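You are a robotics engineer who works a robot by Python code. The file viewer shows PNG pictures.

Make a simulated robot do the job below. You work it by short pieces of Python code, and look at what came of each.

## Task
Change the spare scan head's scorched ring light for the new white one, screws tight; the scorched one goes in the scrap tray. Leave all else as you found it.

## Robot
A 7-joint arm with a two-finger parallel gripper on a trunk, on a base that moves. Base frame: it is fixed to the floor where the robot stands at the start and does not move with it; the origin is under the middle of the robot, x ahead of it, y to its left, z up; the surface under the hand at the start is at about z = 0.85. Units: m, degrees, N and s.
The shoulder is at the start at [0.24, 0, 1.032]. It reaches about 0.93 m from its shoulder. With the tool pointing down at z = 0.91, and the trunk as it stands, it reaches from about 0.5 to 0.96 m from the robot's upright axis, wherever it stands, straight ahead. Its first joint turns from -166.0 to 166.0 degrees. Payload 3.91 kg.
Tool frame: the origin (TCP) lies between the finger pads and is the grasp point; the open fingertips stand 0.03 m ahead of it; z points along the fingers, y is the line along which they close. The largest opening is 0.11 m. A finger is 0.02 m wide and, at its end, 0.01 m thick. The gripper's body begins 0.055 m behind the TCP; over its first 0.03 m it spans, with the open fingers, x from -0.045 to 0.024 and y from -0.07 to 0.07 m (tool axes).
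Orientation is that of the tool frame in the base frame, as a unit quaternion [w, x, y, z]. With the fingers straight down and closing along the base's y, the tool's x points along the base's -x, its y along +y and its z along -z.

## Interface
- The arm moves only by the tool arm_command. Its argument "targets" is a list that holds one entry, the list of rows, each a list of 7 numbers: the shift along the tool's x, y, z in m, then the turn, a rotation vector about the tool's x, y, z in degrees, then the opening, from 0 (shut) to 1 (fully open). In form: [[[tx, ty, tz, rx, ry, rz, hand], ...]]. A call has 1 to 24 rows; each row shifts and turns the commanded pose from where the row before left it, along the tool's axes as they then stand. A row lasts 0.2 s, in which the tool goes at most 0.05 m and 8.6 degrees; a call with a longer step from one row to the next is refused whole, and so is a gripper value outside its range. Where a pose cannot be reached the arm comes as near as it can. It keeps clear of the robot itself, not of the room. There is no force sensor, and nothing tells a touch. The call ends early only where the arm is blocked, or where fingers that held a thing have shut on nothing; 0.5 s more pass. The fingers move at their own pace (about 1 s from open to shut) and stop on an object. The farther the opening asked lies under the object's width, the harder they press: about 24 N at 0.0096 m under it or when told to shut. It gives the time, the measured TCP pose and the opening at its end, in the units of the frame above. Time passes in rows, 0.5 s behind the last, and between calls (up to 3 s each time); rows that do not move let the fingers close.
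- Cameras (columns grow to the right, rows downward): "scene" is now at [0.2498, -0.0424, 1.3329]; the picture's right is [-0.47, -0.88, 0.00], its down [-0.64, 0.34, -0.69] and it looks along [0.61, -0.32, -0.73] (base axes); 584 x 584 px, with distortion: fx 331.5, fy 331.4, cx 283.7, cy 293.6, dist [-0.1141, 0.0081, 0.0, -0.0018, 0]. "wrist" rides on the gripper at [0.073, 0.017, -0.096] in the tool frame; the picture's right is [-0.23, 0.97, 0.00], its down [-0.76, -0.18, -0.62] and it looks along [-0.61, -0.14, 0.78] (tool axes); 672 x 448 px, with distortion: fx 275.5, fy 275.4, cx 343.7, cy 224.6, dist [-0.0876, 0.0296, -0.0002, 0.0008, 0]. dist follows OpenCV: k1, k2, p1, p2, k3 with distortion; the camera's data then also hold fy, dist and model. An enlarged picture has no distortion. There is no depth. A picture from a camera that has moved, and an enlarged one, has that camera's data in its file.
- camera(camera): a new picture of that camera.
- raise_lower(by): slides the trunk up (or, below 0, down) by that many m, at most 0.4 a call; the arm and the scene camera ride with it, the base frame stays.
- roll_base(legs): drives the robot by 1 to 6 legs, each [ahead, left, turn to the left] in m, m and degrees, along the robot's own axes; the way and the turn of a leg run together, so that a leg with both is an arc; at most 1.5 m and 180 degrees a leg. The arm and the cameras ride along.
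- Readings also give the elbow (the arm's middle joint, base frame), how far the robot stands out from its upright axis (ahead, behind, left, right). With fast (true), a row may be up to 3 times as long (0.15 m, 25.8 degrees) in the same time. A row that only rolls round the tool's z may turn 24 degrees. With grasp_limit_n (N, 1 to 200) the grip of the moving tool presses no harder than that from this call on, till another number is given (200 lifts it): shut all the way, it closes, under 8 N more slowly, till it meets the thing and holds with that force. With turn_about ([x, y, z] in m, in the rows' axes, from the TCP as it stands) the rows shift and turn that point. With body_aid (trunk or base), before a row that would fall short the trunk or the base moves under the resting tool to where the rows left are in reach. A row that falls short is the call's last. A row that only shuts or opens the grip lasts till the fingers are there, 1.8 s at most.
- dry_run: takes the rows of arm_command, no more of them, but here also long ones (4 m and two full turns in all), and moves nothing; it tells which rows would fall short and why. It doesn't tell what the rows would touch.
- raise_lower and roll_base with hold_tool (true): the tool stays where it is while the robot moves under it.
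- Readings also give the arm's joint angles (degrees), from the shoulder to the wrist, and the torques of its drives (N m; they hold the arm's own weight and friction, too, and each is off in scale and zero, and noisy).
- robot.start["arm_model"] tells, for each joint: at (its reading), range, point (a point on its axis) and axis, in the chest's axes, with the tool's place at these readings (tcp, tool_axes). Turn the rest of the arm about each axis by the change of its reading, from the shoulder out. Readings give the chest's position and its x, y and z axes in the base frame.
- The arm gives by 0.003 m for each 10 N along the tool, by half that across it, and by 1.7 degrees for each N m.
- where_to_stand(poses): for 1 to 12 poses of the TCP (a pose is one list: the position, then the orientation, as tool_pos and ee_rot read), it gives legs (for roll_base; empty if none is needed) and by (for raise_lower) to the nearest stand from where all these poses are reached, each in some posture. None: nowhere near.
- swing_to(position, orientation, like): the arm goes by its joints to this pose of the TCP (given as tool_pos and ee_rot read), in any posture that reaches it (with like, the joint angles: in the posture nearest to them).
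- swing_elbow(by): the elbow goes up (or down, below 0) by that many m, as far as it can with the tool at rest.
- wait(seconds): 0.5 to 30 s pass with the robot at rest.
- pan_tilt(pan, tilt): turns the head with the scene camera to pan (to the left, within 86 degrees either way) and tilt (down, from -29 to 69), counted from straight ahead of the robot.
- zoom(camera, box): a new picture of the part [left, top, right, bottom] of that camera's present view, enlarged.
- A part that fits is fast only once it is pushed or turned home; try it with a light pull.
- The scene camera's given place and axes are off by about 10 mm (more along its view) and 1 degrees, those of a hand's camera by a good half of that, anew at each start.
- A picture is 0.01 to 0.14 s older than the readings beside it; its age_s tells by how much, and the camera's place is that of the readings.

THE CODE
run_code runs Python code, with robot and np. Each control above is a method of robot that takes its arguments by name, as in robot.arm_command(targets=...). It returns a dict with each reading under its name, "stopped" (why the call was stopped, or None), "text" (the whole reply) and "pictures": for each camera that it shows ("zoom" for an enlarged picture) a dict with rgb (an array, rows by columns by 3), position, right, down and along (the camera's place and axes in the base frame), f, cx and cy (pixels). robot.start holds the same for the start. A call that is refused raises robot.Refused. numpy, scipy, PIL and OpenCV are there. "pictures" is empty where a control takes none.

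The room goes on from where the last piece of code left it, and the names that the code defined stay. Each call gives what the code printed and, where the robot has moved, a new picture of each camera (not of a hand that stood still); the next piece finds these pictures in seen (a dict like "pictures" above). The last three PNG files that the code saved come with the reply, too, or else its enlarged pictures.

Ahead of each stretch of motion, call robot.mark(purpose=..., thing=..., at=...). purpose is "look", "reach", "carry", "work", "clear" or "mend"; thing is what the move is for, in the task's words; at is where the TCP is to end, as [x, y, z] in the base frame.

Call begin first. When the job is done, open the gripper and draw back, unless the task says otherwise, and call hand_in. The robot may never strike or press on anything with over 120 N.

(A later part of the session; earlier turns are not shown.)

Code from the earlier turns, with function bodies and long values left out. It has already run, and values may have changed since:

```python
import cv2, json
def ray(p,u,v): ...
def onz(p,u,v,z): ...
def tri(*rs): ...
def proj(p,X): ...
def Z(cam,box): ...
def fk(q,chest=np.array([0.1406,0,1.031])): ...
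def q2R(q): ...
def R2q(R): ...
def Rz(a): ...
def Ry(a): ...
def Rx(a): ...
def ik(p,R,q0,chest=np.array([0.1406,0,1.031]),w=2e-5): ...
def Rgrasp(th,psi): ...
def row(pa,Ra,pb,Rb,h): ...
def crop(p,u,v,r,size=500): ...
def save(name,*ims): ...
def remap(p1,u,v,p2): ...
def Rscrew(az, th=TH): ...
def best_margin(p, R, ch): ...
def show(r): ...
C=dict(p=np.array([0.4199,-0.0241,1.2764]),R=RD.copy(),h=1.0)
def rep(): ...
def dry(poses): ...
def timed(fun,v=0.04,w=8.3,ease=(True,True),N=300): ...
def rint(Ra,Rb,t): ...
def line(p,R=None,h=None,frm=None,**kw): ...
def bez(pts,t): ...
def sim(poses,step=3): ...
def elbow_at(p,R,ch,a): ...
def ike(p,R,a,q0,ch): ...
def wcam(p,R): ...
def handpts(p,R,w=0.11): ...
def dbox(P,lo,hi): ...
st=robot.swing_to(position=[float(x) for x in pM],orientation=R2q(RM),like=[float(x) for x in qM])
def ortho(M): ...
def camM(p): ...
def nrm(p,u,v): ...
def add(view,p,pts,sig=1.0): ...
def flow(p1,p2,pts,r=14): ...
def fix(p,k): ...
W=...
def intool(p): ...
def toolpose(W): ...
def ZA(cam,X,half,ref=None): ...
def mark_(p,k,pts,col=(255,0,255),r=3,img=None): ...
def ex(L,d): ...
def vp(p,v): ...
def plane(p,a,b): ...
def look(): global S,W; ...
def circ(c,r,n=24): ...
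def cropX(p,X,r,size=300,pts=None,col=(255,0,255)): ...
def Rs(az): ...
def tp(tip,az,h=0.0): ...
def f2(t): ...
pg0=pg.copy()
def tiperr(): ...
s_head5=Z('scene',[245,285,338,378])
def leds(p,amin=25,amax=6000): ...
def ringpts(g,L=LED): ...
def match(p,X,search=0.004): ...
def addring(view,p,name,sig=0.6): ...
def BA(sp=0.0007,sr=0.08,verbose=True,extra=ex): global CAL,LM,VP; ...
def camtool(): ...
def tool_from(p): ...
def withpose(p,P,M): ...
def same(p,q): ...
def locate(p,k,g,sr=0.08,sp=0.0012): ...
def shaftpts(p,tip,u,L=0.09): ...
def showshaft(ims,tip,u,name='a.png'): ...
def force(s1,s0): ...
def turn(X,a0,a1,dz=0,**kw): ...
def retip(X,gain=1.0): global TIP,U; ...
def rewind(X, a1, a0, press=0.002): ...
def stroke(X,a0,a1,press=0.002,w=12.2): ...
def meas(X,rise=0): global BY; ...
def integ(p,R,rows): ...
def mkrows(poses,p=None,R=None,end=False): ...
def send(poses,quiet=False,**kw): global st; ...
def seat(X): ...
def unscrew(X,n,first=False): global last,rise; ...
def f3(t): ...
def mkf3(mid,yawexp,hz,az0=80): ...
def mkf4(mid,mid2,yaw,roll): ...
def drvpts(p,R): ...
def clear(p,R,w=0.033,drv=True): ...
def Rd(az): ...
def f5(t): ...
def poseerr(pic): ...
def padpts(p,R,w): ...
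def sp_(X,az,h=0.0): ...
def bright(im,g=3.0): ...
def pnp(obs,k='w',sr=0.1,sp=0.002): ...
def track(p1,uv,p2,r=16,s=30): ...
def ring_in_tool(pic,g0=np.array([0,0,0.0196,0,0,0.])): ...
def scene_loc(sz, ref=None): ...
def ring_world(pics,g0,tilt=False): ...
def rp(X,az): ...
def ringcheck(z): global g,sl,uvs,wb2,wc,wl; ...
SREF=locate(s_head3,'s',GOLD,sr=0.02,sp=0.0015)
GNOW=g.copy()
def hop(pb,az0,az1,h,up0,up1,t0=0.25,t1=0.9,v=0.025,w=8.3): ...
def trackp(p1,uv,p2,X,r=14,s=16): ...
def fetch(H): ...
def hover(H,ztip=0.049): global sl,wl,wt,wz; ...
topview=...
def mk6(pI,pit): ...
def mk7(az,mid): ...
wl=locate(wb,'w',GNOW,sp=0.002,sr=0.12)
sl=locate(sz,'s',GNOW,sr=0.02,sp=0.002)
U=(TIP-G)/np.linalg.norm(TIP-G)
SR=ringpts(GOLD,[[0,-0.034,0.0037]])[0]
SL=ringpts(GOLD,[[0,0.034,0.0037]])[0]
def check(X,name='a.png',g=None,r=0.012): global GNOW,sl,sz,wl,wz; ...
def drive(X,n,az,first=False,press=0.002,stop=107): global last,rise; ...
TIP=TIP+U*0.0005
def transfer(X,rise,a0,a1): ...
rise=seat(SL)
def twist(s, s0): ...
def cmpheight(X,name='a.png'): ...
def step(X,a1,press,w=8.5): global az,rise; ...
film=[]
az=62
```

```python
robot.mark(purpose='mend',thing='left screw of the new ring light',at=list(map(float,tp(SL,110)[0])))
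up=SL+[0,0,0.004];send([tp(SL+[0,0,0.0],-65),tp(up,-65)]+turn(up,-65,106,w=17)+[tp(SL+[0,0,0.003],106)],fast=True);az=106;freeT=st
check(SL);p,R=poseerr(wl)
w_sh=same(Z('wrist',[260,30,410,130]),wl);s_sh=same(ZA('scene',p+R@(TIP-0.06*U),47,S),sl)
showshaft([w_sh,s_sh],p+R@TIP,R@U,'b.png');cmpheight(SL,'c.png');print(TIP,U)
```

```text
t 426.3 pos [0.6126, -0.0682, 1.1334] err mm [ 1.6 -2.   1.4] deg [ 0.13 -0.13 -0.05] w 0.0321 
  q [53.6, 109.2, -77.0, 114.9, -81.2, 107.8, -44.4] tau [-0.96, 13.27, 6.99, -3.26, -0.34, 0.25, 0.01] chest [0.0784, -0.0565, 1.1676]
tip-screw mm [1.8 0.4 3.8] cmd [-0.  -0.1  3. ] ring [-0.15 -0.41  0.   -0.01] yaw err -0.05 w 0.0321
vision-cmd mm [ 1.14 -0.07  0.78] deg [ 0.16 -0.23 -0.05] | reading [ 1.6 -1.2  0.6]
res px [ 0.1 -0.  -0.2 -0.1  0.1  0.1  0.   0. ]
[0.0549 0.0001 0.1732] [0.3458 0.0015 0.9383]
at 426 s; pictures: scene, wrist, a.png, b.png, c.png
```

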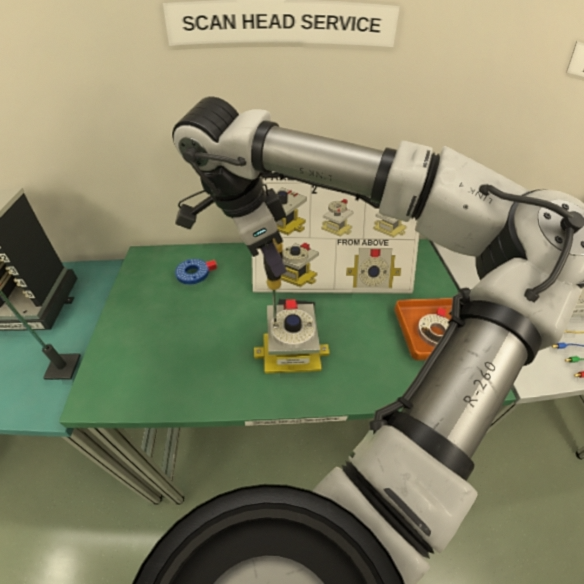

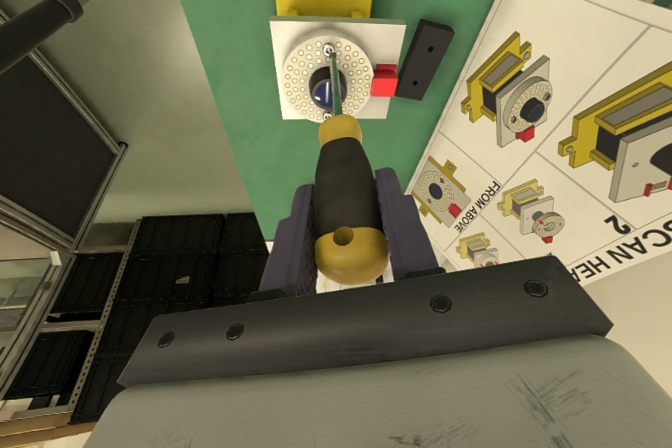

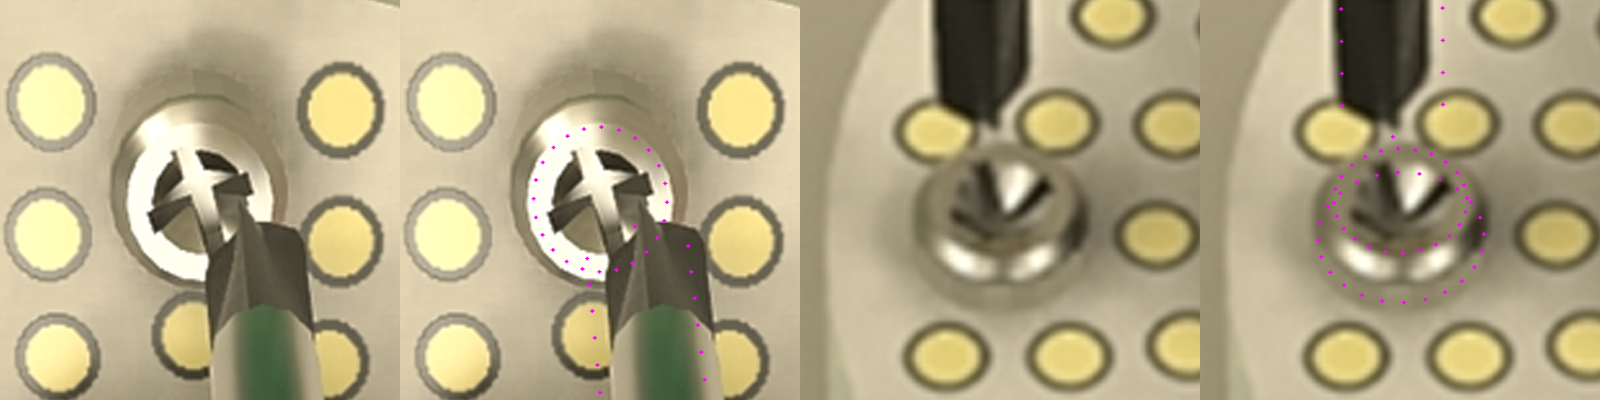

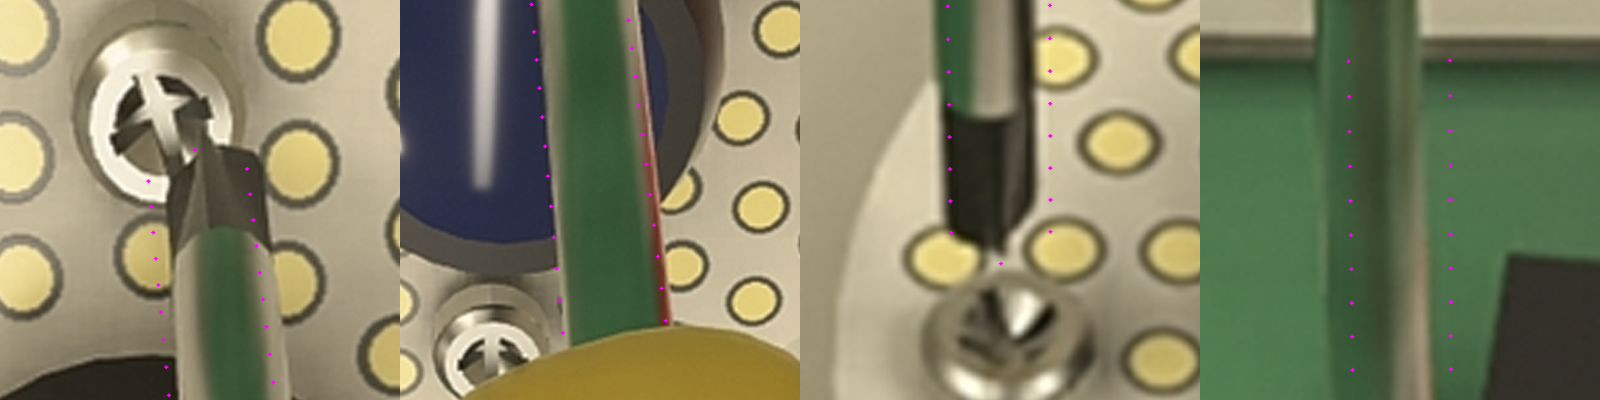

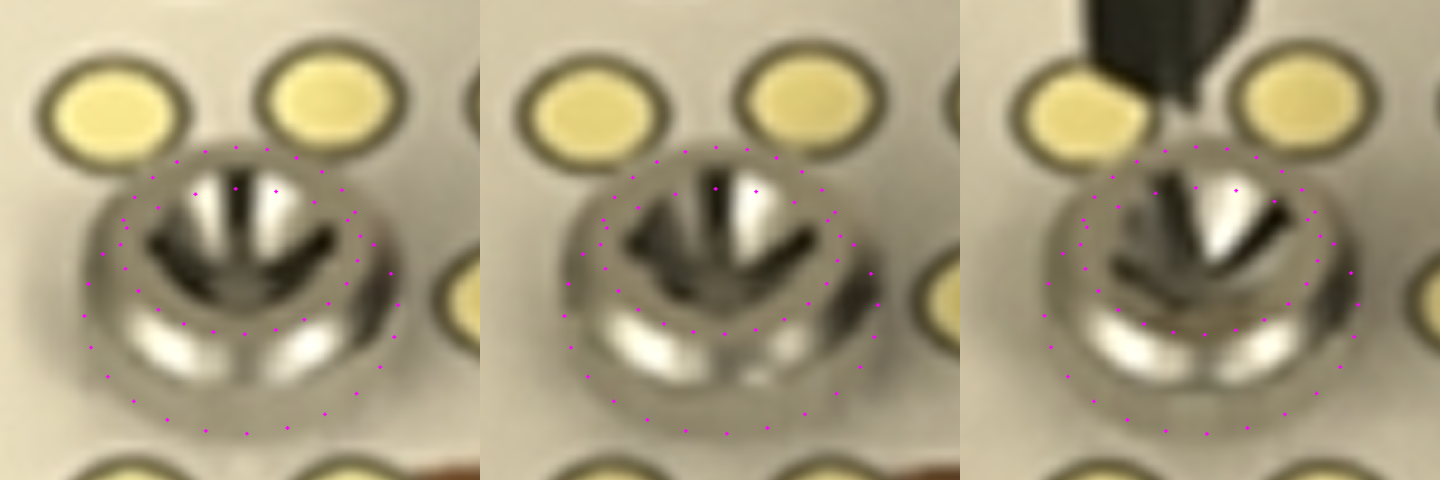

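```python
xp=np.cross([0,1,0],U);TIP=TIP+0.0004*xp+[0,0.0009,0];U=U-xp*np.radians(0.95)+[0,0.004,0];U/=np.linalg.norm(U)
C['p']=C['p']+np.array([0.0011,0.0,0.0005]);rise=0.0003
off=np.array([-0.0006,-0.0002,0]);az=103
robot.mark(purpose='work',thing='left screw of the new ring light',at=list(map(float,tp(SL,az)[0])))
send([tp(SL+off+[0,0,z],az) for z in (0.002,0.0005,-0.002,-0.0045,-0.007)]);film=[];meas(SL)
film.append(np.vstack([cropX(sl,SL,0.008,400,circ(SL,0.004)),topview(wl,SL,0.007,400)]));print(st['joint torques'])
if BY>115:
    rise=seat(SL)
    for a in (80,60):
        step(SL,a,0.0045)
        if abs(twist(st,-0.05))>0.2: break
save('a.png',*film)
```

```text
t 427.7 pos [0.6119, -0.072, 1.1254] err mm [ 0.5 -2.3  3.3] deg [ 0.12 -0.01  0.11] w 0.0321 
  q [54.4, 109.9, -78.6, 114.6, -79.8, 106.0, -42.5] tau [0.03, 11.98, 4.81, -2.42, 0.13, 0.18, -0.1] chest [0.0779, -0.0563, 1.1672]
tip-screw mm [-0.1  0.  -3.8] cmd [-0.5 -0.1 -7. ] ring [-0.14 -0.44  0.   -0.02] yaw err 0.16 w 0.0321
   border y 127 F [1.2 1.2 5.6] q [54.4, 109.9, -78.6, 114.6, -79.8, 106.0, -42.5]
[0.03, 11.98, 4.81, -2.42, 0.13, 0.18, -0.1]
tip-screw mm [ 0.2  0.  -3.9] cmd [ 0.2  0.1 -8.4] ring [-0.18 -0.41  0.   -0.02] yaw err 0.3 w 0.0321
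   border y 124 F [ 0.4  0.8 10. ] q [51.2, 111.7, -82.2, 108.6, -73.9, 108.4, -22.4]
   az 80 twist 0.05 [0.17, 11.29, 3.72, -2.17, -0.07, -0.53, 0.0]
tip-screw mm [ 0.2 -0.  -3.7] cmd [ 0.1 -0.  -8.5] ring [-0.17 -0.41  0.   -0.01] yaw err 0.26 w 0.0321
   border y 125 F [1.1 0.4 9.8] q [50.2, 112.6, -84.6, 104.2, -68.2, 108.8, -5.4]
   az 60 twist 0.14 [-0.33, 11.65, 3.66, -2.01, 0.06, -0.53, 0.08]
at 430 s; pictures: scene, wrist, a.png
```

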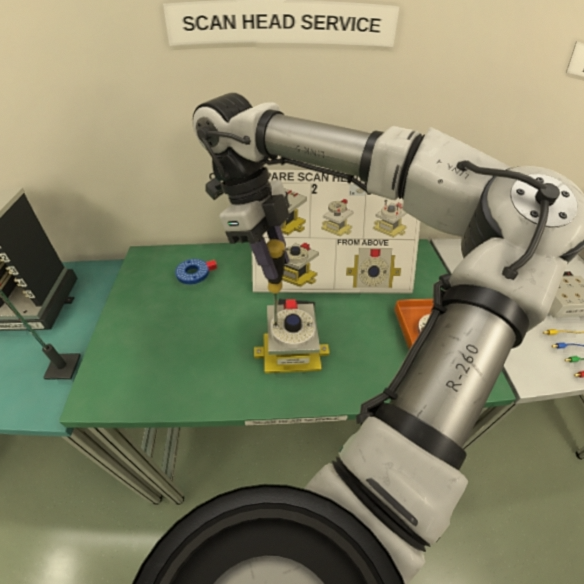

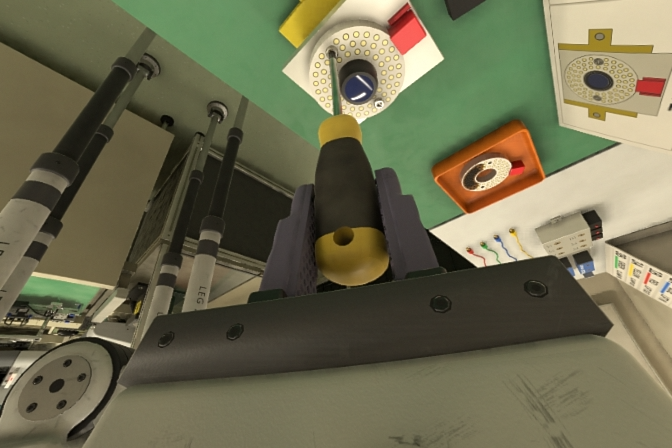

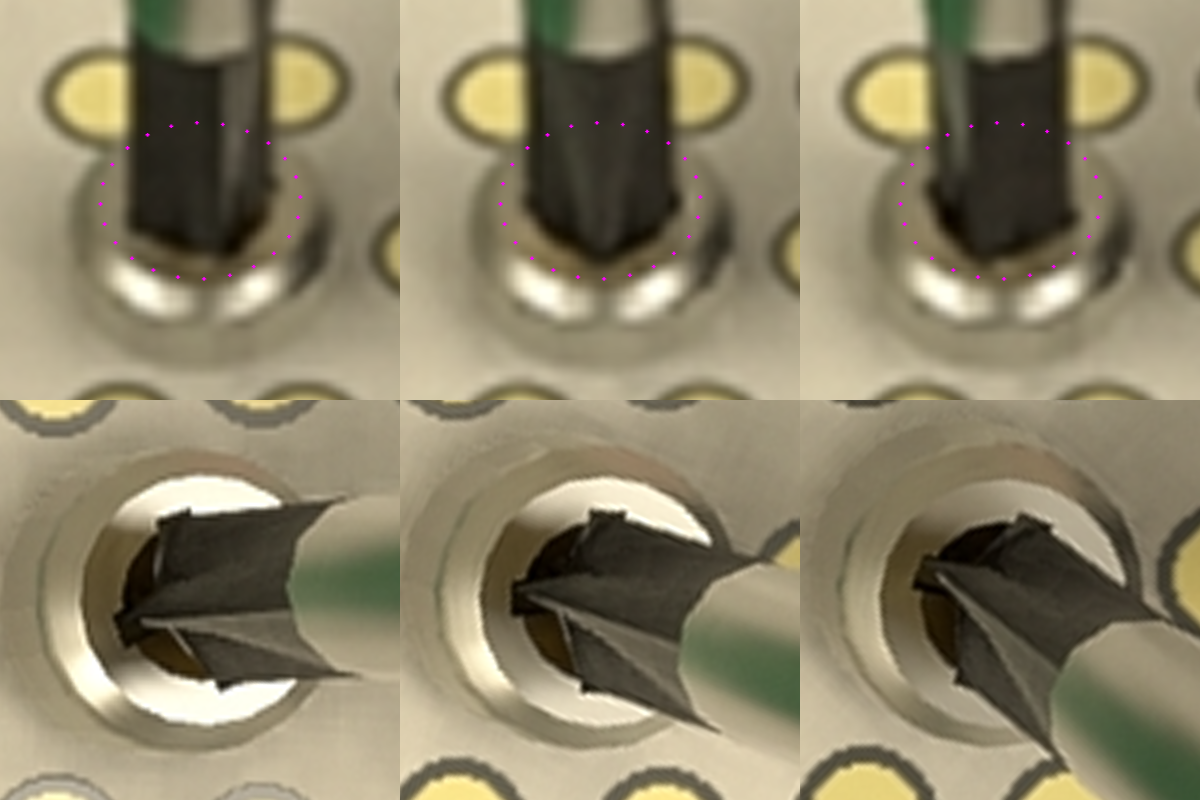

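```python
film=[]
for a in (45,30,15):
    step(SL,a,0.005)
    if abs(twist(st,-0.05))>0.33 or BY<115: break
save('a.png',*film)
```

```text
tip-screw mm [ 0.1 -0.2 -3.9] cmd [ 0.   0.1 -8.7] ring [-0.18 -0.41  0.   -0.  ] yaw err 0.76 w 0.0321
   border y 124 F [1.1 0.5 9.4] q [50.0, 113.2, -86.2, 101.3, -63.9, 108.3, 6.6]
   az 45 twist 0.28 [-0.53, 11.93, 3.67, -2.23, -0.14, -0.45, 0.21]
tip-screw mm [ 0.2 -0.2 -3.7] cmd [ 0.2 -0.1 -8.9] ring [-0.18 -0.42  0.   -0.01] yaw err 0.85 w 0.0321
   border y 124 F [1.1 1.  8.9] q [50.7, 113.7, -87.5, 98.9, -59.5, 106.9, 18.7]
   az 30 twist 0.5 [0.99, 11.41, 3.79, -2.31, -0.38, -0.24, 0.42]
at 432 s; pictures: scene, wrist, a.png
```

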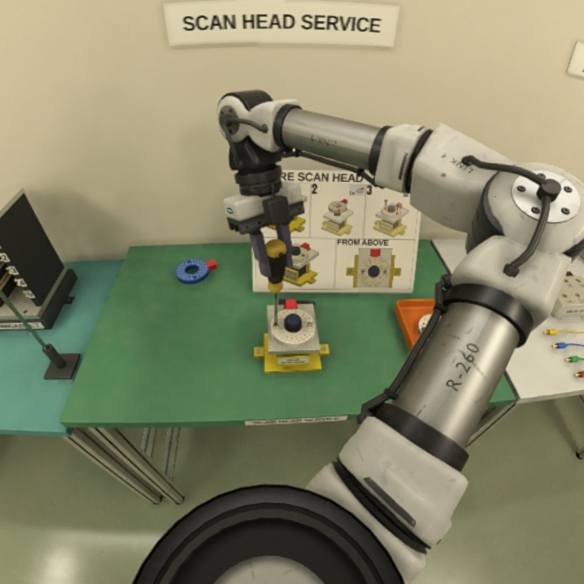

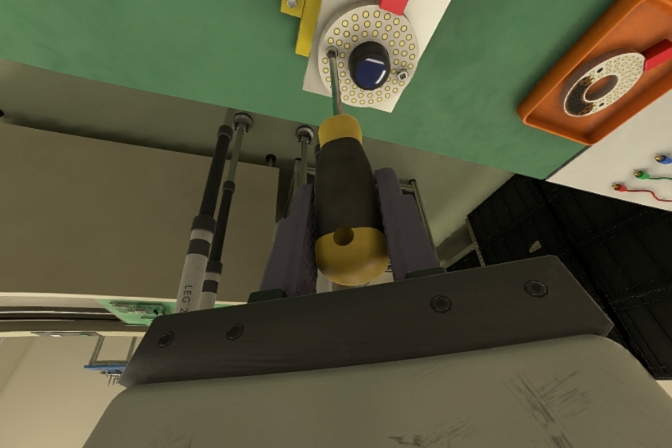

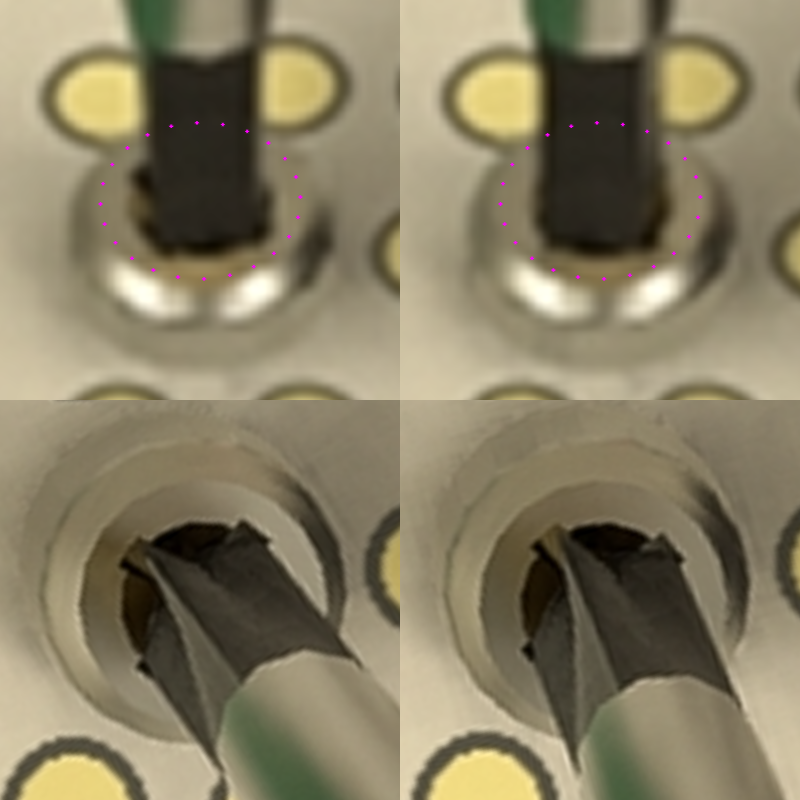

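```python
film=[];tw=twist(st,-0.05);wh=[Z('wrist',[288,195,400,270])['rgb']]
for a in (18,6):
    step(SL,a,0.0055);t2=twist(st,-0.05);wh.append(Z('wrist',[288,195,400,270])['rgb'])
    if t2<tw+0.04 or t2>0.85 or BY<115: break
    tw=t2
save('a.png',*film);save('b.png',*[cv2.resize(i,None,fx=0.7,fy=0.7) for i in wh])
```

```text
tip-screw mm [ 0.3 -0.4 -4. ] cmd [-0.1 -0.  -9.2] ring [-0.19 -0.41  0.   -0.01] yaw err 1.06 w 0.0321
   border y 124 F [ 0.8  0.8 11.6] q [51.2, 114.2, -88.6, 97.4, -56.2, 105.4, 28.3]
   az 18 twist 0.59 [0.46, 11.66, 2.75, -2.2, -0.58, -0.54, 0.51]
tip-screw mm [ 0.7 -0.6 -3.7] cmd [-0.   0.1 -9.5] ring [-0.17 -0.42  0.   -0.01] yaw err 1.54 w 0.0321
   border y 124 F [ 1.3 -0.2 13.6] q [52.7, 114.8, -89.2, 97.1, -53.2, 102.8, 37.8]
   az 6 twist 0.68 [0.46, 10.72, 2.22, -1.77, -0.38, -0.7, 0.59]
at 433 s; pictures: scene, wrist, a.png, b.png
```

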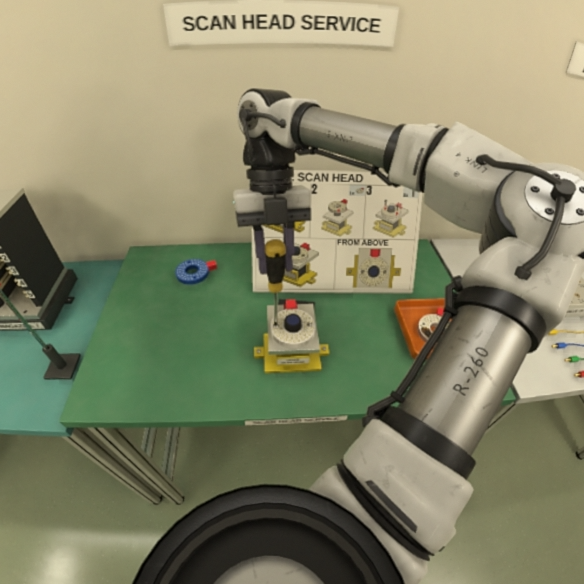

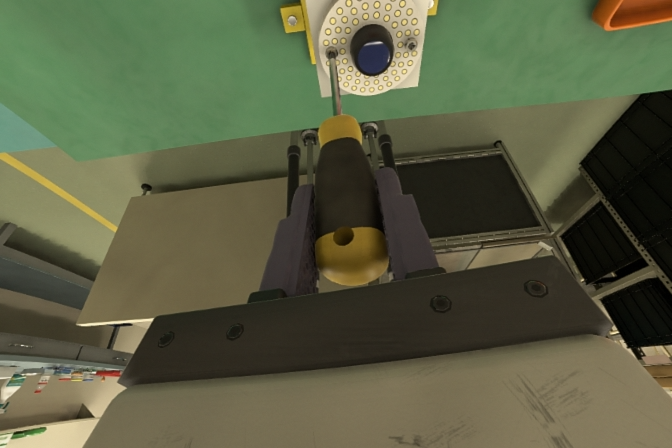

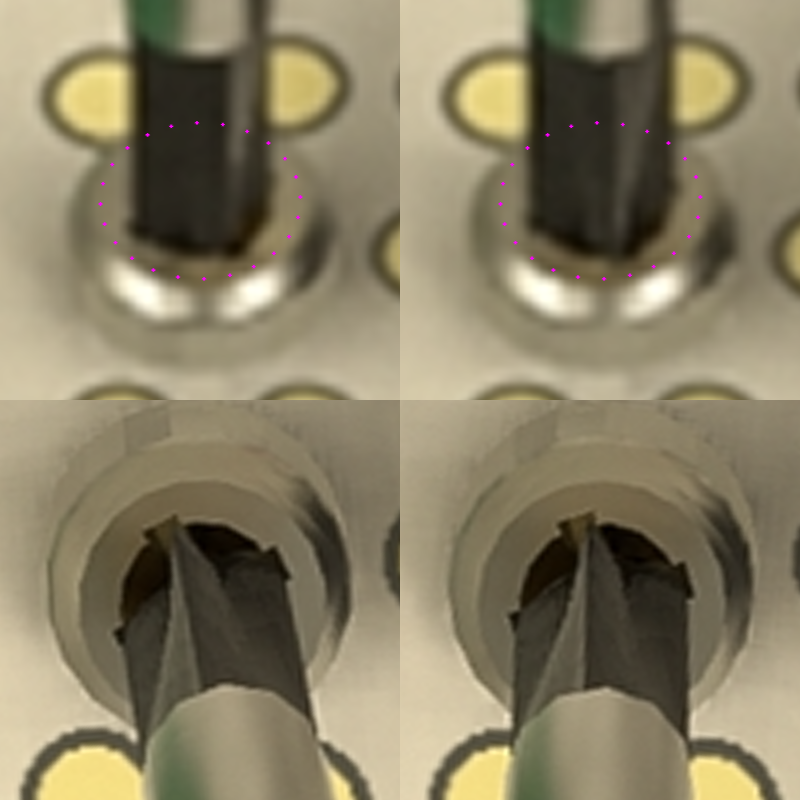

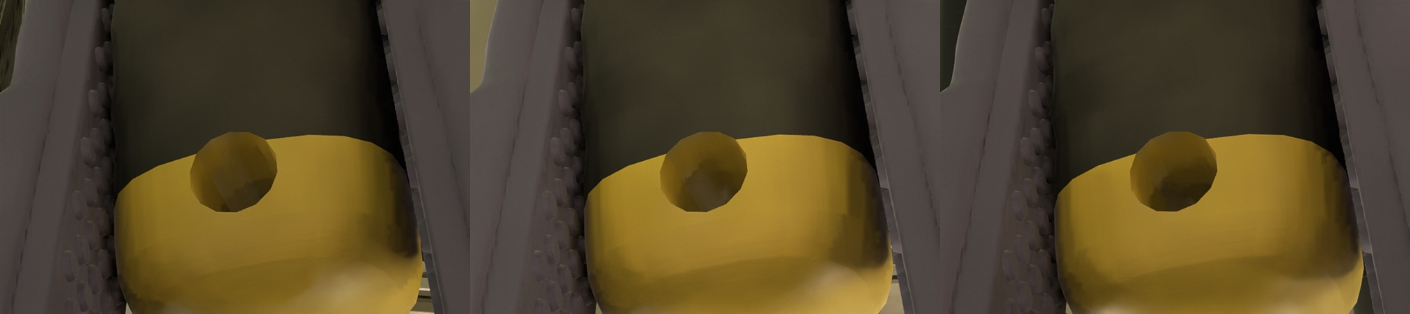

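```python
film=[];tw=twist(st,-0.05);wh=[Z('wrist',[288,195,400,270])['rgb']]
for a in (-5,-16):
    step(SL,a,0.006);t2=twist(st,-0.05);wh.append(Z('wrist',[288,195,400,270])['rgb'])
    if t2<tw+0.02 or t2>1.0 or BY<115: break
    tw=t2
save('a.png',*film);save('b.png',*[cv2.resize(i,None,fx=0.7,fy=0.7) for i in wh])
```

```text
tip-screw mm [ 1.4 -1.4 -4.3] cmd [ 0.2  0.  -9.8] ring [-0.21 -0.4   0.   -0.01] yaw err 1.88 w 0.0326
   border y 125 F [ 1.4 -0.7 11. ] q [54.2, 115.5, -89.9, 97.0, -50.6, 100.2, 46.5]
   az -5 twist 0.63 [0.62, 11.83, 2.94, -2.0, -0.17, -0.59, 0.54]
at 434 s; pictures: scene, wrist, a.png, b.png
```

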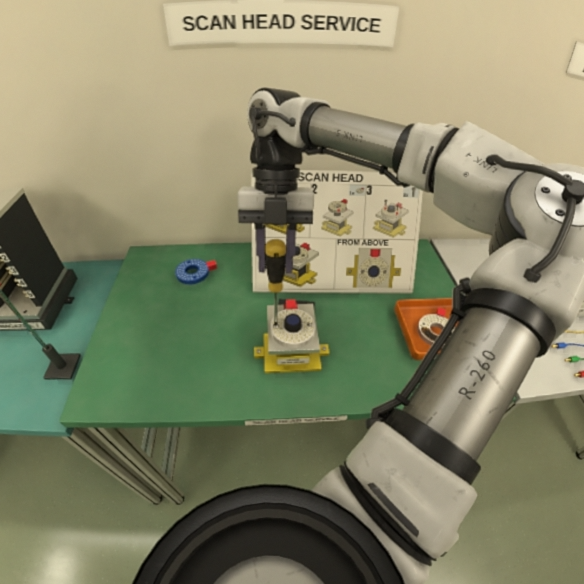

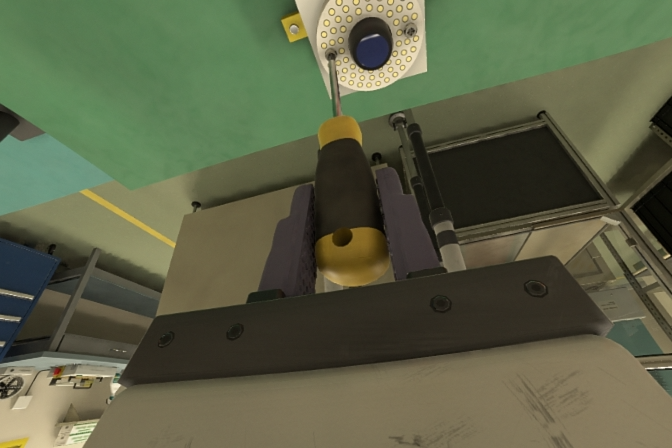

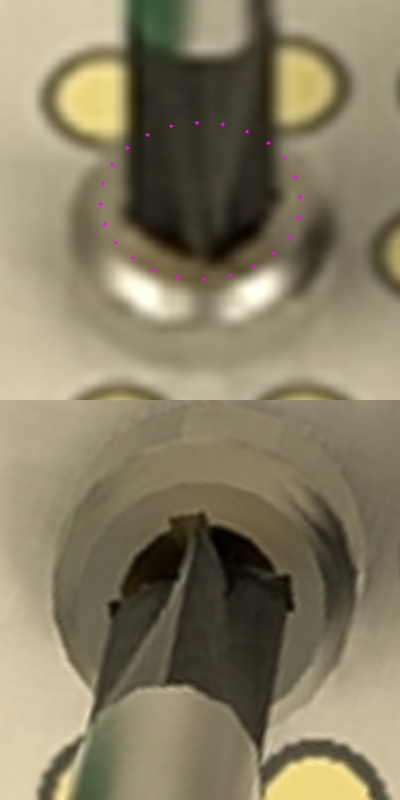

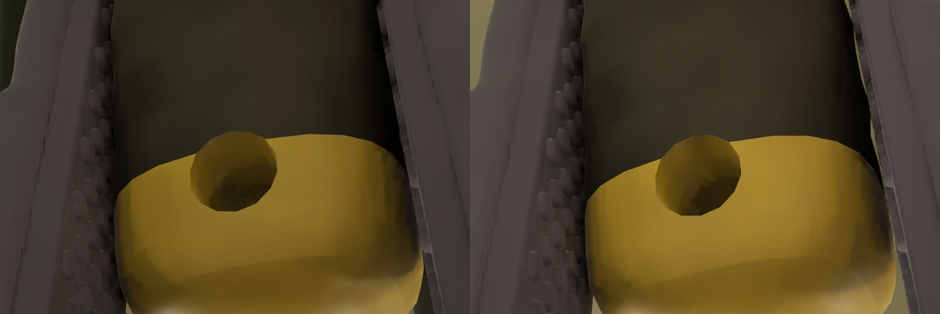

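```python
send([tp(SL+[0,0,-0.008],-3),tp(SL+[0,0,-0.004],-3)],quiet=True)
ps=transfer(SR,0.0013,-3,174)[:-4];az=174
robot.mark(purpose='work',thing='right screw of the new ring light',at=list(map(float,tp(SR,az)[0])))
send(ps+[ps[-1]],fast=True);check(SR);p,R=poseerr(wl)
w_sh=same(Z('wrist',[260,30,410,130]),wl);s_sh=same(ZA('scene',p+R@(TIP-0.06*U),47,S),sl)
showshaft([w_sh,s_sh],p+R@TIP,R@U,'b.png');cmpheight(SL,'c.png')
```

```text
18 lens gap 0.0125
t 437.5 pos [0.6091, -0.1444, 1.1347] err mm [ 0.9 -2.6  0.3] deg [ 0.08  0.11 -0.29] w 0.0323 
  q [74.4, 97.6, -67.2, 123.0, -87.1, 94.3, -123.7] tau [-0.27, 13.48, 6.94, -2.23, -0.35, -0.24, -0.04] chest [0.0785, -0.0564, 1.1656]
tip-screw mm [-1.1  0.2  4.9] cmd [-0.1  0.2  5.3] ring [-0.18 -0.41  0.   -0.  ] yaw err -0.17 w 0.0323
vision-cmd mm [-0.49 -0.45 -0.38] deg [ 0.16  0.18 -0.17] | reading [ 1.  -1.6 -0.1]
res px [ 0.1 -0.  -0.2 -0.1  0.1  0.1  0.   0. ]
at 438 s; pictures: scene, wrist, a.png, b.png, c.png
```

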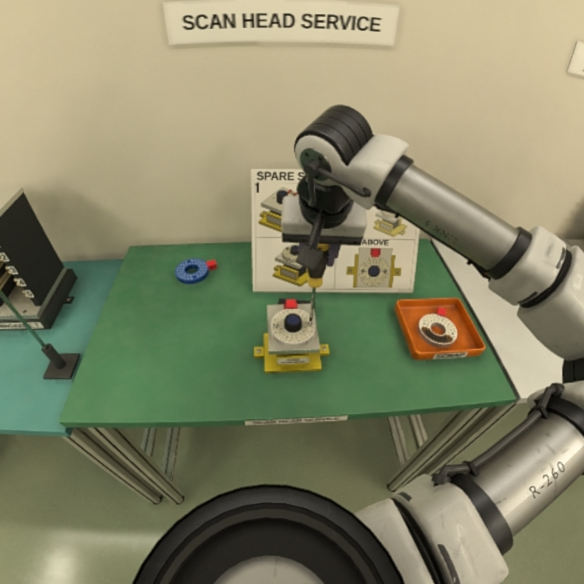

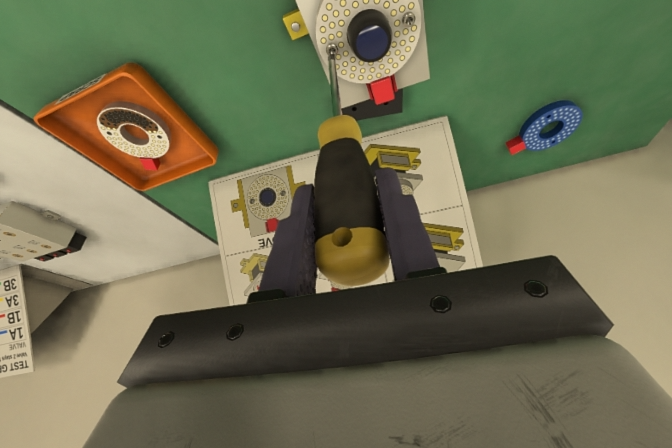

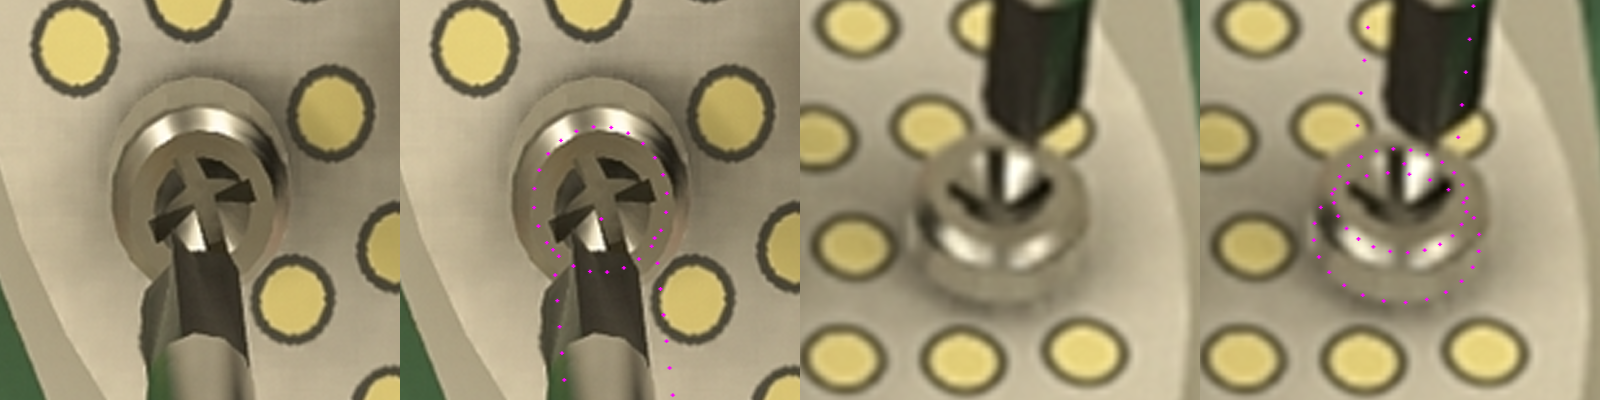

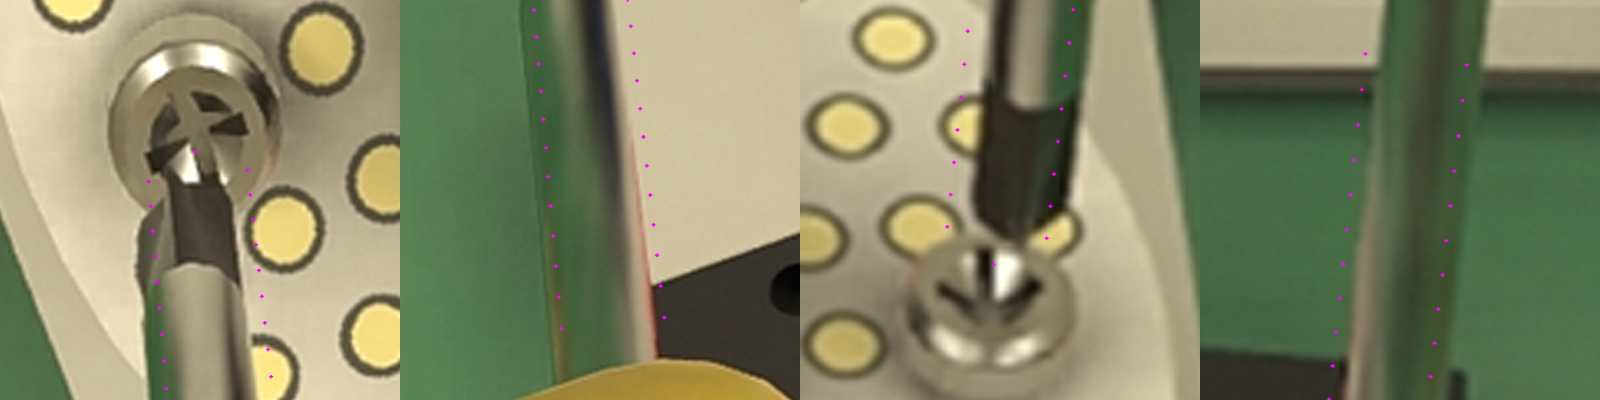

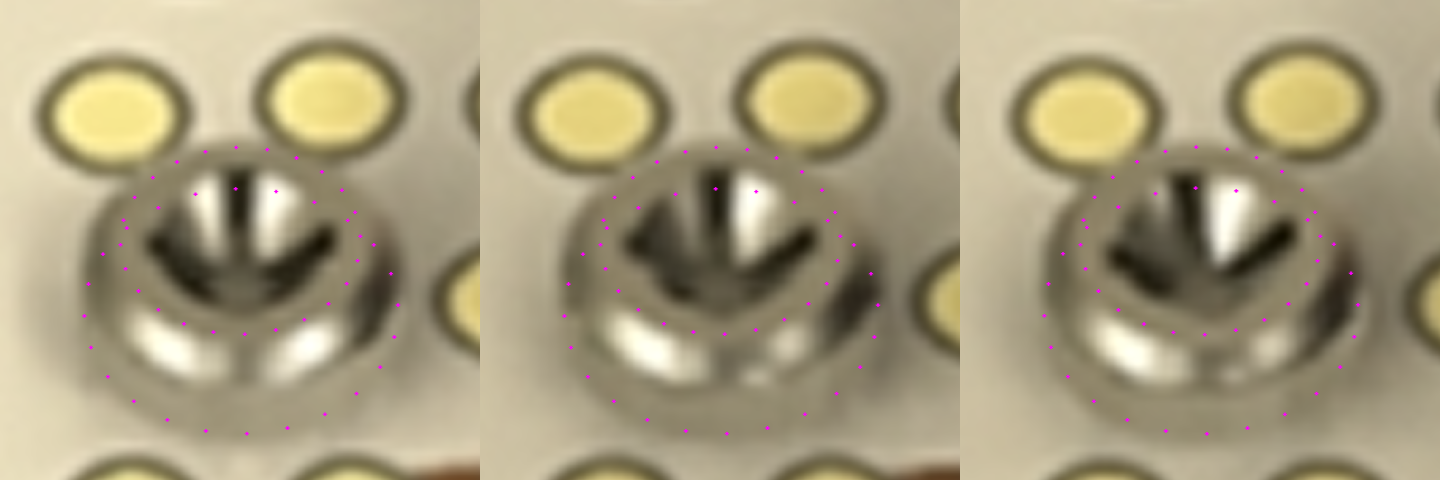

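```python
xp=np.cross([0,1,0],U);G=TIP-U*0.165;TIP=TIP-0.0021*xp+0.0005*U+[0,-0.00125,0];U=(TIP-G)/np.linalg.norm(TIP-G)
off=np.array([0.0008,0,0]);az=173;rise=0.0012
send([tp(SR+off+[0,0,rise+z],az) for z in (0.002,0.0005,-0.002,-0.0045,-0.0062)],quiet=True);film=[meas(SR)]
if BY>103:
    rise=seat(SR);last=BY;stroke(SR+[0,0,rise],173,-115,0.002,w=13);az=-115;film.append(meas(SR));rise=seat(SR);print(st['joint torques'])
save('a.png',*film);cmpheight(SR,'b.png');save('c.png',topview(wl,SR+[0,0,0.0005]))
```

```text
tip-screw mm [ 0.7  0.2 -3.4] cmd [ 0.8 -0.  -5. ] ring [-0.18 -0.41  0.   -0.  ] yaw err 0.09 w 0.0322
   border y 112 F [ 0.4 -0.3  5.9] q [74.5, 96.9, -68.1, 123.5, -87.8, 93.6, -123.0]
tip-screw mm [-0.8 -0.5 -4.2] cmd [-0.   0.  -6.1] ring [-0.21 -0.4   0.   -0.03] yaw err 0.02 w 0.0323
   border y 121 F [ 0.3 -1.   6.4] q [80.9, 110.5, -79.9, 112.6, -56.9, 74.8, 147.4]
[0.07, 11.96, 4.73, -1.97, -0.15, 0.11, -0.02]
res px [ 0.1 -0.  -0.2 -0.1  0.1  0.1  0.   0. ]
at 444 s; pictures: scene, wrist, a.png, b.png, c.png
```

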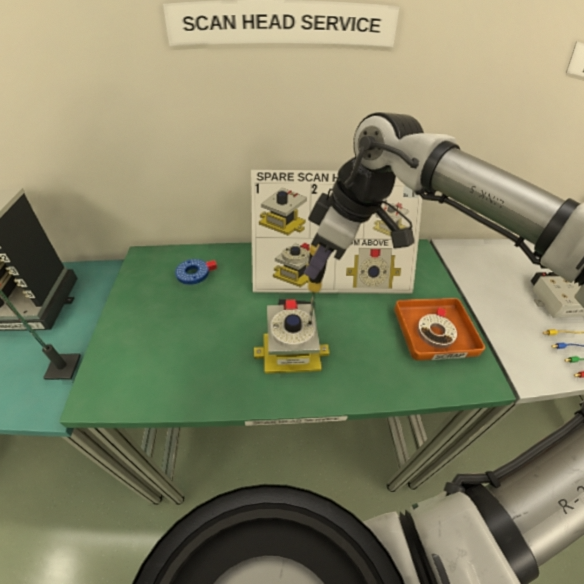

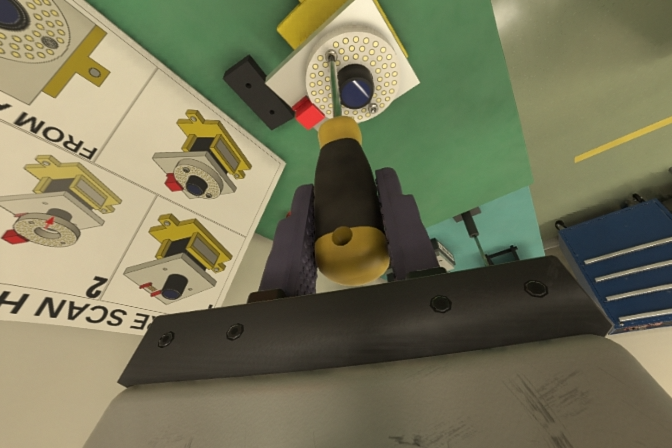

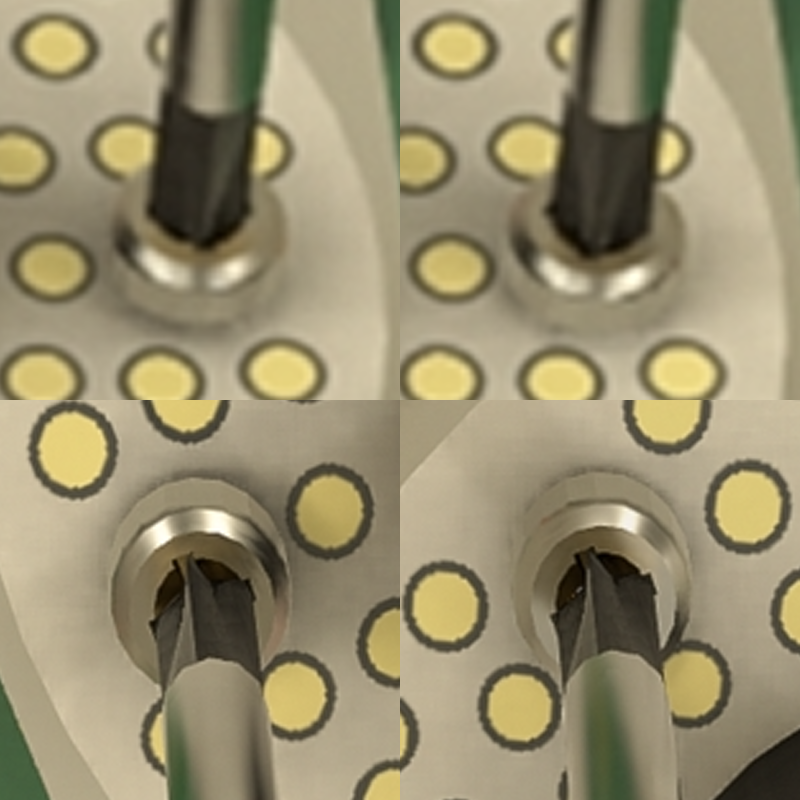

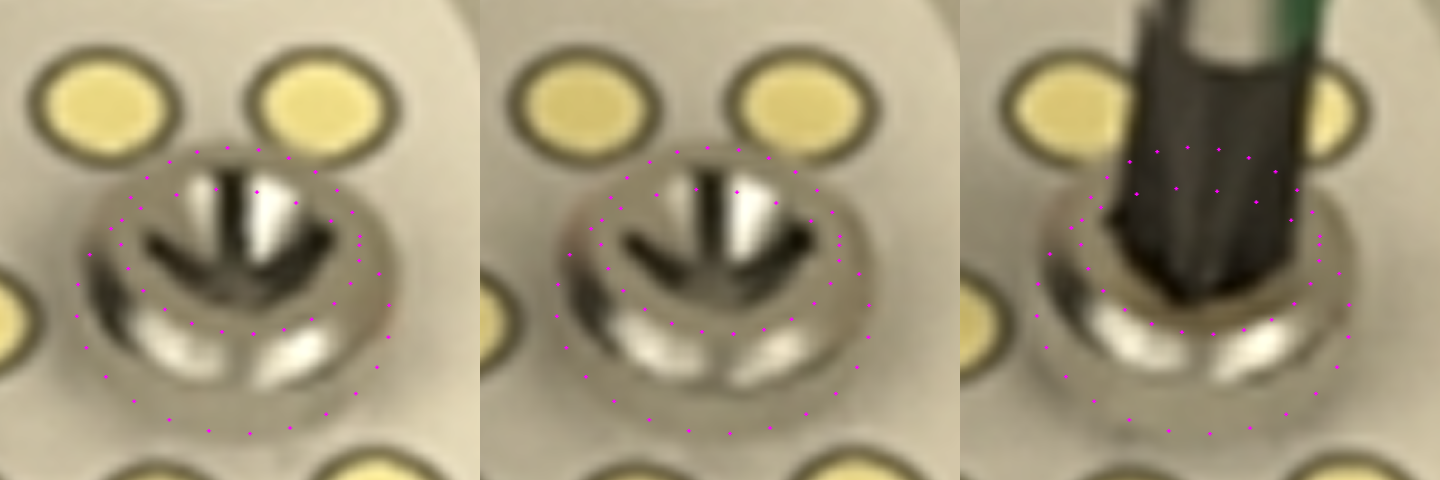

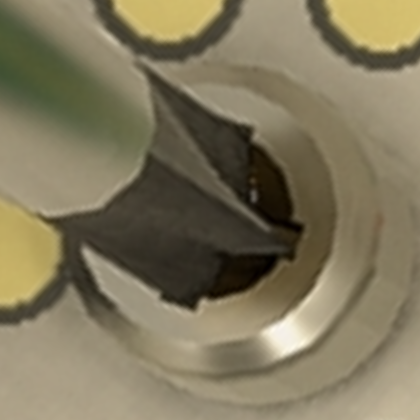

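```python
az=155;rewind(SR+[0,0,rise],-115,az,0.002);m=meas(SR);film=[]
if BY>116:
    rise=seat(SR);step(SR,75,0.004)
    for k in range(8):
        tw=twist(st,-0.05)
        if tw>0.55 or BY<115: break
        step(SR,az-(25 if tw<0.25 else 14),0.005)
    save('a.png',*[cv2.resize(f,None,fx=0.7,fy=0.7) for f in film])
```

```text
tip-screw mm [-0.1  0.2 -4. ] cmd [-0.   0.1 -6.2] ring [-0.19 -0.41  0.    0.01] yaw err 0.18 w 0.0323
   border y 121 F [ 1.  -0.2  4. ] q [72.6, 100.7, -70.2, 123.2, -88.4, 95.8, -103.4]
tip-screw mm [ 0.4  0.4 -4.2] cmd [-0.1  0.  -8.2] ring [-0.19 -0.41  0.   -0.02] yaw err 0.07 w 0.0323
   border y 122 F [-0.  -0.6  8.1] q [60.1, 111.4, -81.8, 108.1, -75.3, 107.7, -26.6]
   az 75 twist 0.06 [-0.62, 11.39, 4.9, -1.76, 0.04, -0.84, 0.01]
tip-screw mm [ 0.5  0.2 -4.4] cmd [ 0.1  0.1 -9.3] ring [-0.18 -0.42  0.    0.01] yaw err 0.11 w 0.0323
   border y 121 F [ 1.2 -0.8  9.8] q [58.5, 111.8, -84.2, 102.8, -69.1, 109.1, -4.9]
   az 50 twist 0.04 [-0.98, 10.75, 4.15, -1.51, 0.27, -0.74, -0.01]
tip-screw mm [ 0.5 -0.1 -4.6] cmd [ 0.   0.1 -9.5] ring [-0.2  -0.42  0.   -0.03] yaw err 0.18 w 0.0323
   border y 120 F [0.4 0.1 9.5] q [58.5, 112.7, -86.8, 98.0, -62.0, 107.9, 15.8]
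   az 25 twist 0.12 [0.14, 11.44, 4.04, -2.03, -0.39, -0.67, 0.06]
tip-screw mm [ 0.5 -0.3 -4.5] cmd [ 0.2 -0.1 -9.7] ring [-0.19 -0.41  0.   -0.02] yaw err 0.14 w 0.0323
   border y 120 F [0.2 0.3 9.5] q [60.4, 113.8, -88.6, 95.9, -55.2, 104.1, 36.7]
   az 0 twist 0.07 [0.18, 12.31, 3.77, -2.18, -0.7, -0.61, 0.02]
tip-screw mm [ 0.1 -0.5 -4.7] cmd [ 0.1 -0.  -9.5] ring [-0.18 -0.4   0.   -0.01] yaw err 0.39 w 0.0323
   border y 122 F [1.  0.1 8.4] q [64.0, 112.0, -87.0, 96.0, -51.7, 100.2, 58.7]
   az -25 twist 0.25 [-0.44, 12.33, 3.83, -2.11, -0.6, -0.15, 0.19]
tip-screw mm [-0.  -0.6 -4.6] cmd [ 0.1 -0.2 -9.7] ring [-0.2  -0.41  0.   -0.03] yaw err 0.9 w 0.0323
   border y 122 F [ 0.6 -0.2  9.1] q [66.2, 113.1, -87.6, 96.9, -49.1, 96.0, 70.0]
   az -39 twist 0.38 [-0.24, 12.56, 3.41, -2.33, -0.63, -0.29, 0.31]
tip-screw mm [-0.1 -0.7 -4.5] cmd [-0.1  0.1 -9.7] ring [-0.19 -0.41  0.   -0.03] yaw err 1.18 w 0.0323
   border y 122 F [0.6 0.1 8.5] q [68.9, 111.2, -85.4, 98.8, -49.6, 93.3, 83.6]
   az -53 twist 0.49 [1.13, 12.29, 3.45, -2.58, -0.75, -0.1, 0.41]
tip-screw mm [-0.1 -1.1 -4.4] cmd [ 0.1  0.1 -9.5] ring [-0.22 -0.41  0.   -0.04] yaw err 1.48 w 0.0323
   border y 122 F [ 1.2 -0.7  8.9] q [71.7, 109.4, -83.0, 101.3, -50.9, 90.3, 97.3]
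   az -67 twist 0.68 [0.79, 12.42, 3.27, -2.02, -0.41, 0.06, 0.59]
at 459 s; pictures: scene, wrist
```

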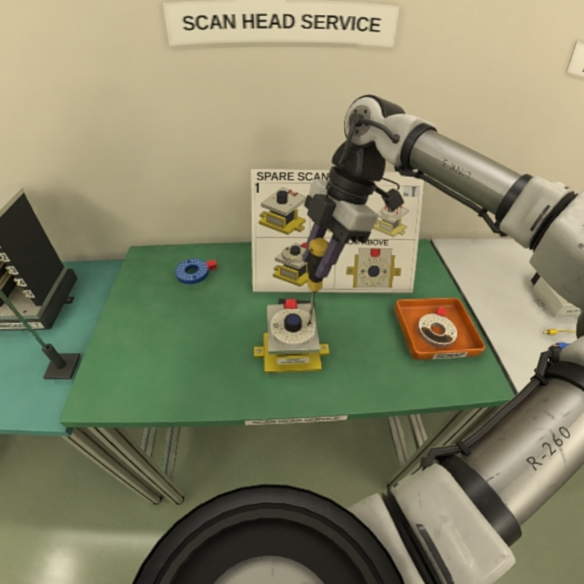

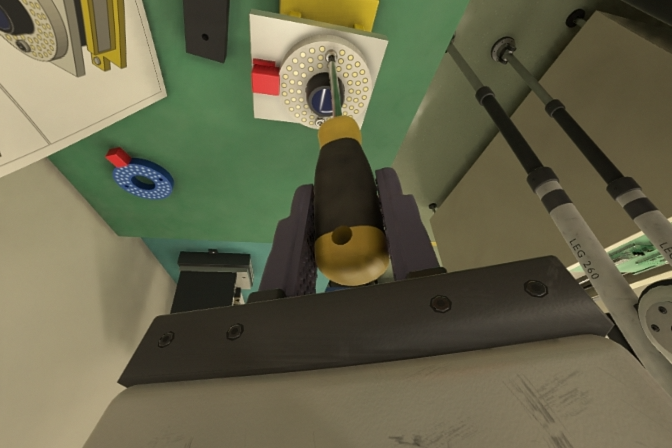

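```python
step(SR,-75,0.0055)
send([tp(SR+[0,0,-0.008],-73),tp(SR+[0,0,-0.004],-73)],quiet=True)
robot.mark(purpose='carry',thing='screwdriver',at=list(map(float,pg0)))
Ta=SR+[0,0,0.006];Tb=np.array([0.635,-0.185,0.995])
ps=[tp(SR+[0,0,0.001],-73),tp(Ta,-73)]+timed(lambda t:tp(bez([Ta,Ta+[0,0,0.035],Tb],t),-73+8*t),ease=(False,True),v=0.025)
send(ps);look();p,R=toolpose(W)
sz=Z('scene',[245,280,338,373]);sl=scene_loc(sz);cmpheight(SR,'c.png')
wb=Z('wrist',[225,0,441,144]);wl=locate(wb,'w',GNOW,sp=0.002,sr=0.12);p,R=poseerr(wl)
w_sh=same(Z('wrist',[260,30,410,130]),wl);s_sh=same(ZA('scene',p+R@(TIP-0.06*U),47,S),sl);s_hd=same(ZA('scene',p+R@(TIP-0.14*U),47,S),sl)
showshaft([w_sh,s_sh],p+R@TIP,R@U,'b.png');save('a.png',sz['rgb'],mark_(s_hd,None,[p+R@(TIP-U*k*0.02) for k in range(11)]));print(TIP,U)
```

```text
tip-screw mm [-0.1 -1.5 -5.2] cmd [  0.  -0. -10.] ring [-0.25 -0.42  0.   -0.03] yaw err 1.51 w 0.0334
   border y 123 F [ 0.9 -1.  10.3] q [73.3, 108.8, -82.2, 103.0, -51.8, 87.9, 105.2]
   az -75 twist 0.65 [0.64, 11.84, 2.85, -1.87, -0.46, 0.04, 0.57]
t 462.4 pos [0.6376, -0.1906, 1.178] err mm [ 0.5 -1.3  0.9] deg [ 0.2   0.06 -0.16] w 0.0326 
  q [69.7, 110.6, -80.1, 89.2, -50.2, 99.8, 91.4] tau [0.09, 16.42, 7.4, -2.76, 0.32, -0.1, -0.05] chest [0.0787, -0.0557, 1.1664]
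res px [ 0.  -0.1  0.1 -0.1 -0.1  0.2 -0.   0. ]
res px [ 0.1 -0.  -0.2 -0.1  0.1  0.1  0.   0. ]
vision-cmd mm [-0.1  -2.43 -0.56] deg [ 0.11  0.1  -0.06] | reading [-0.1 -2.8 -0.8]
[ 0.0534 -0.0003  0.1742] [ 0.3182 -0.0021  0.948 ]
at 462 s; pictures: scene, wrist, c.png, b.png, a.png
```

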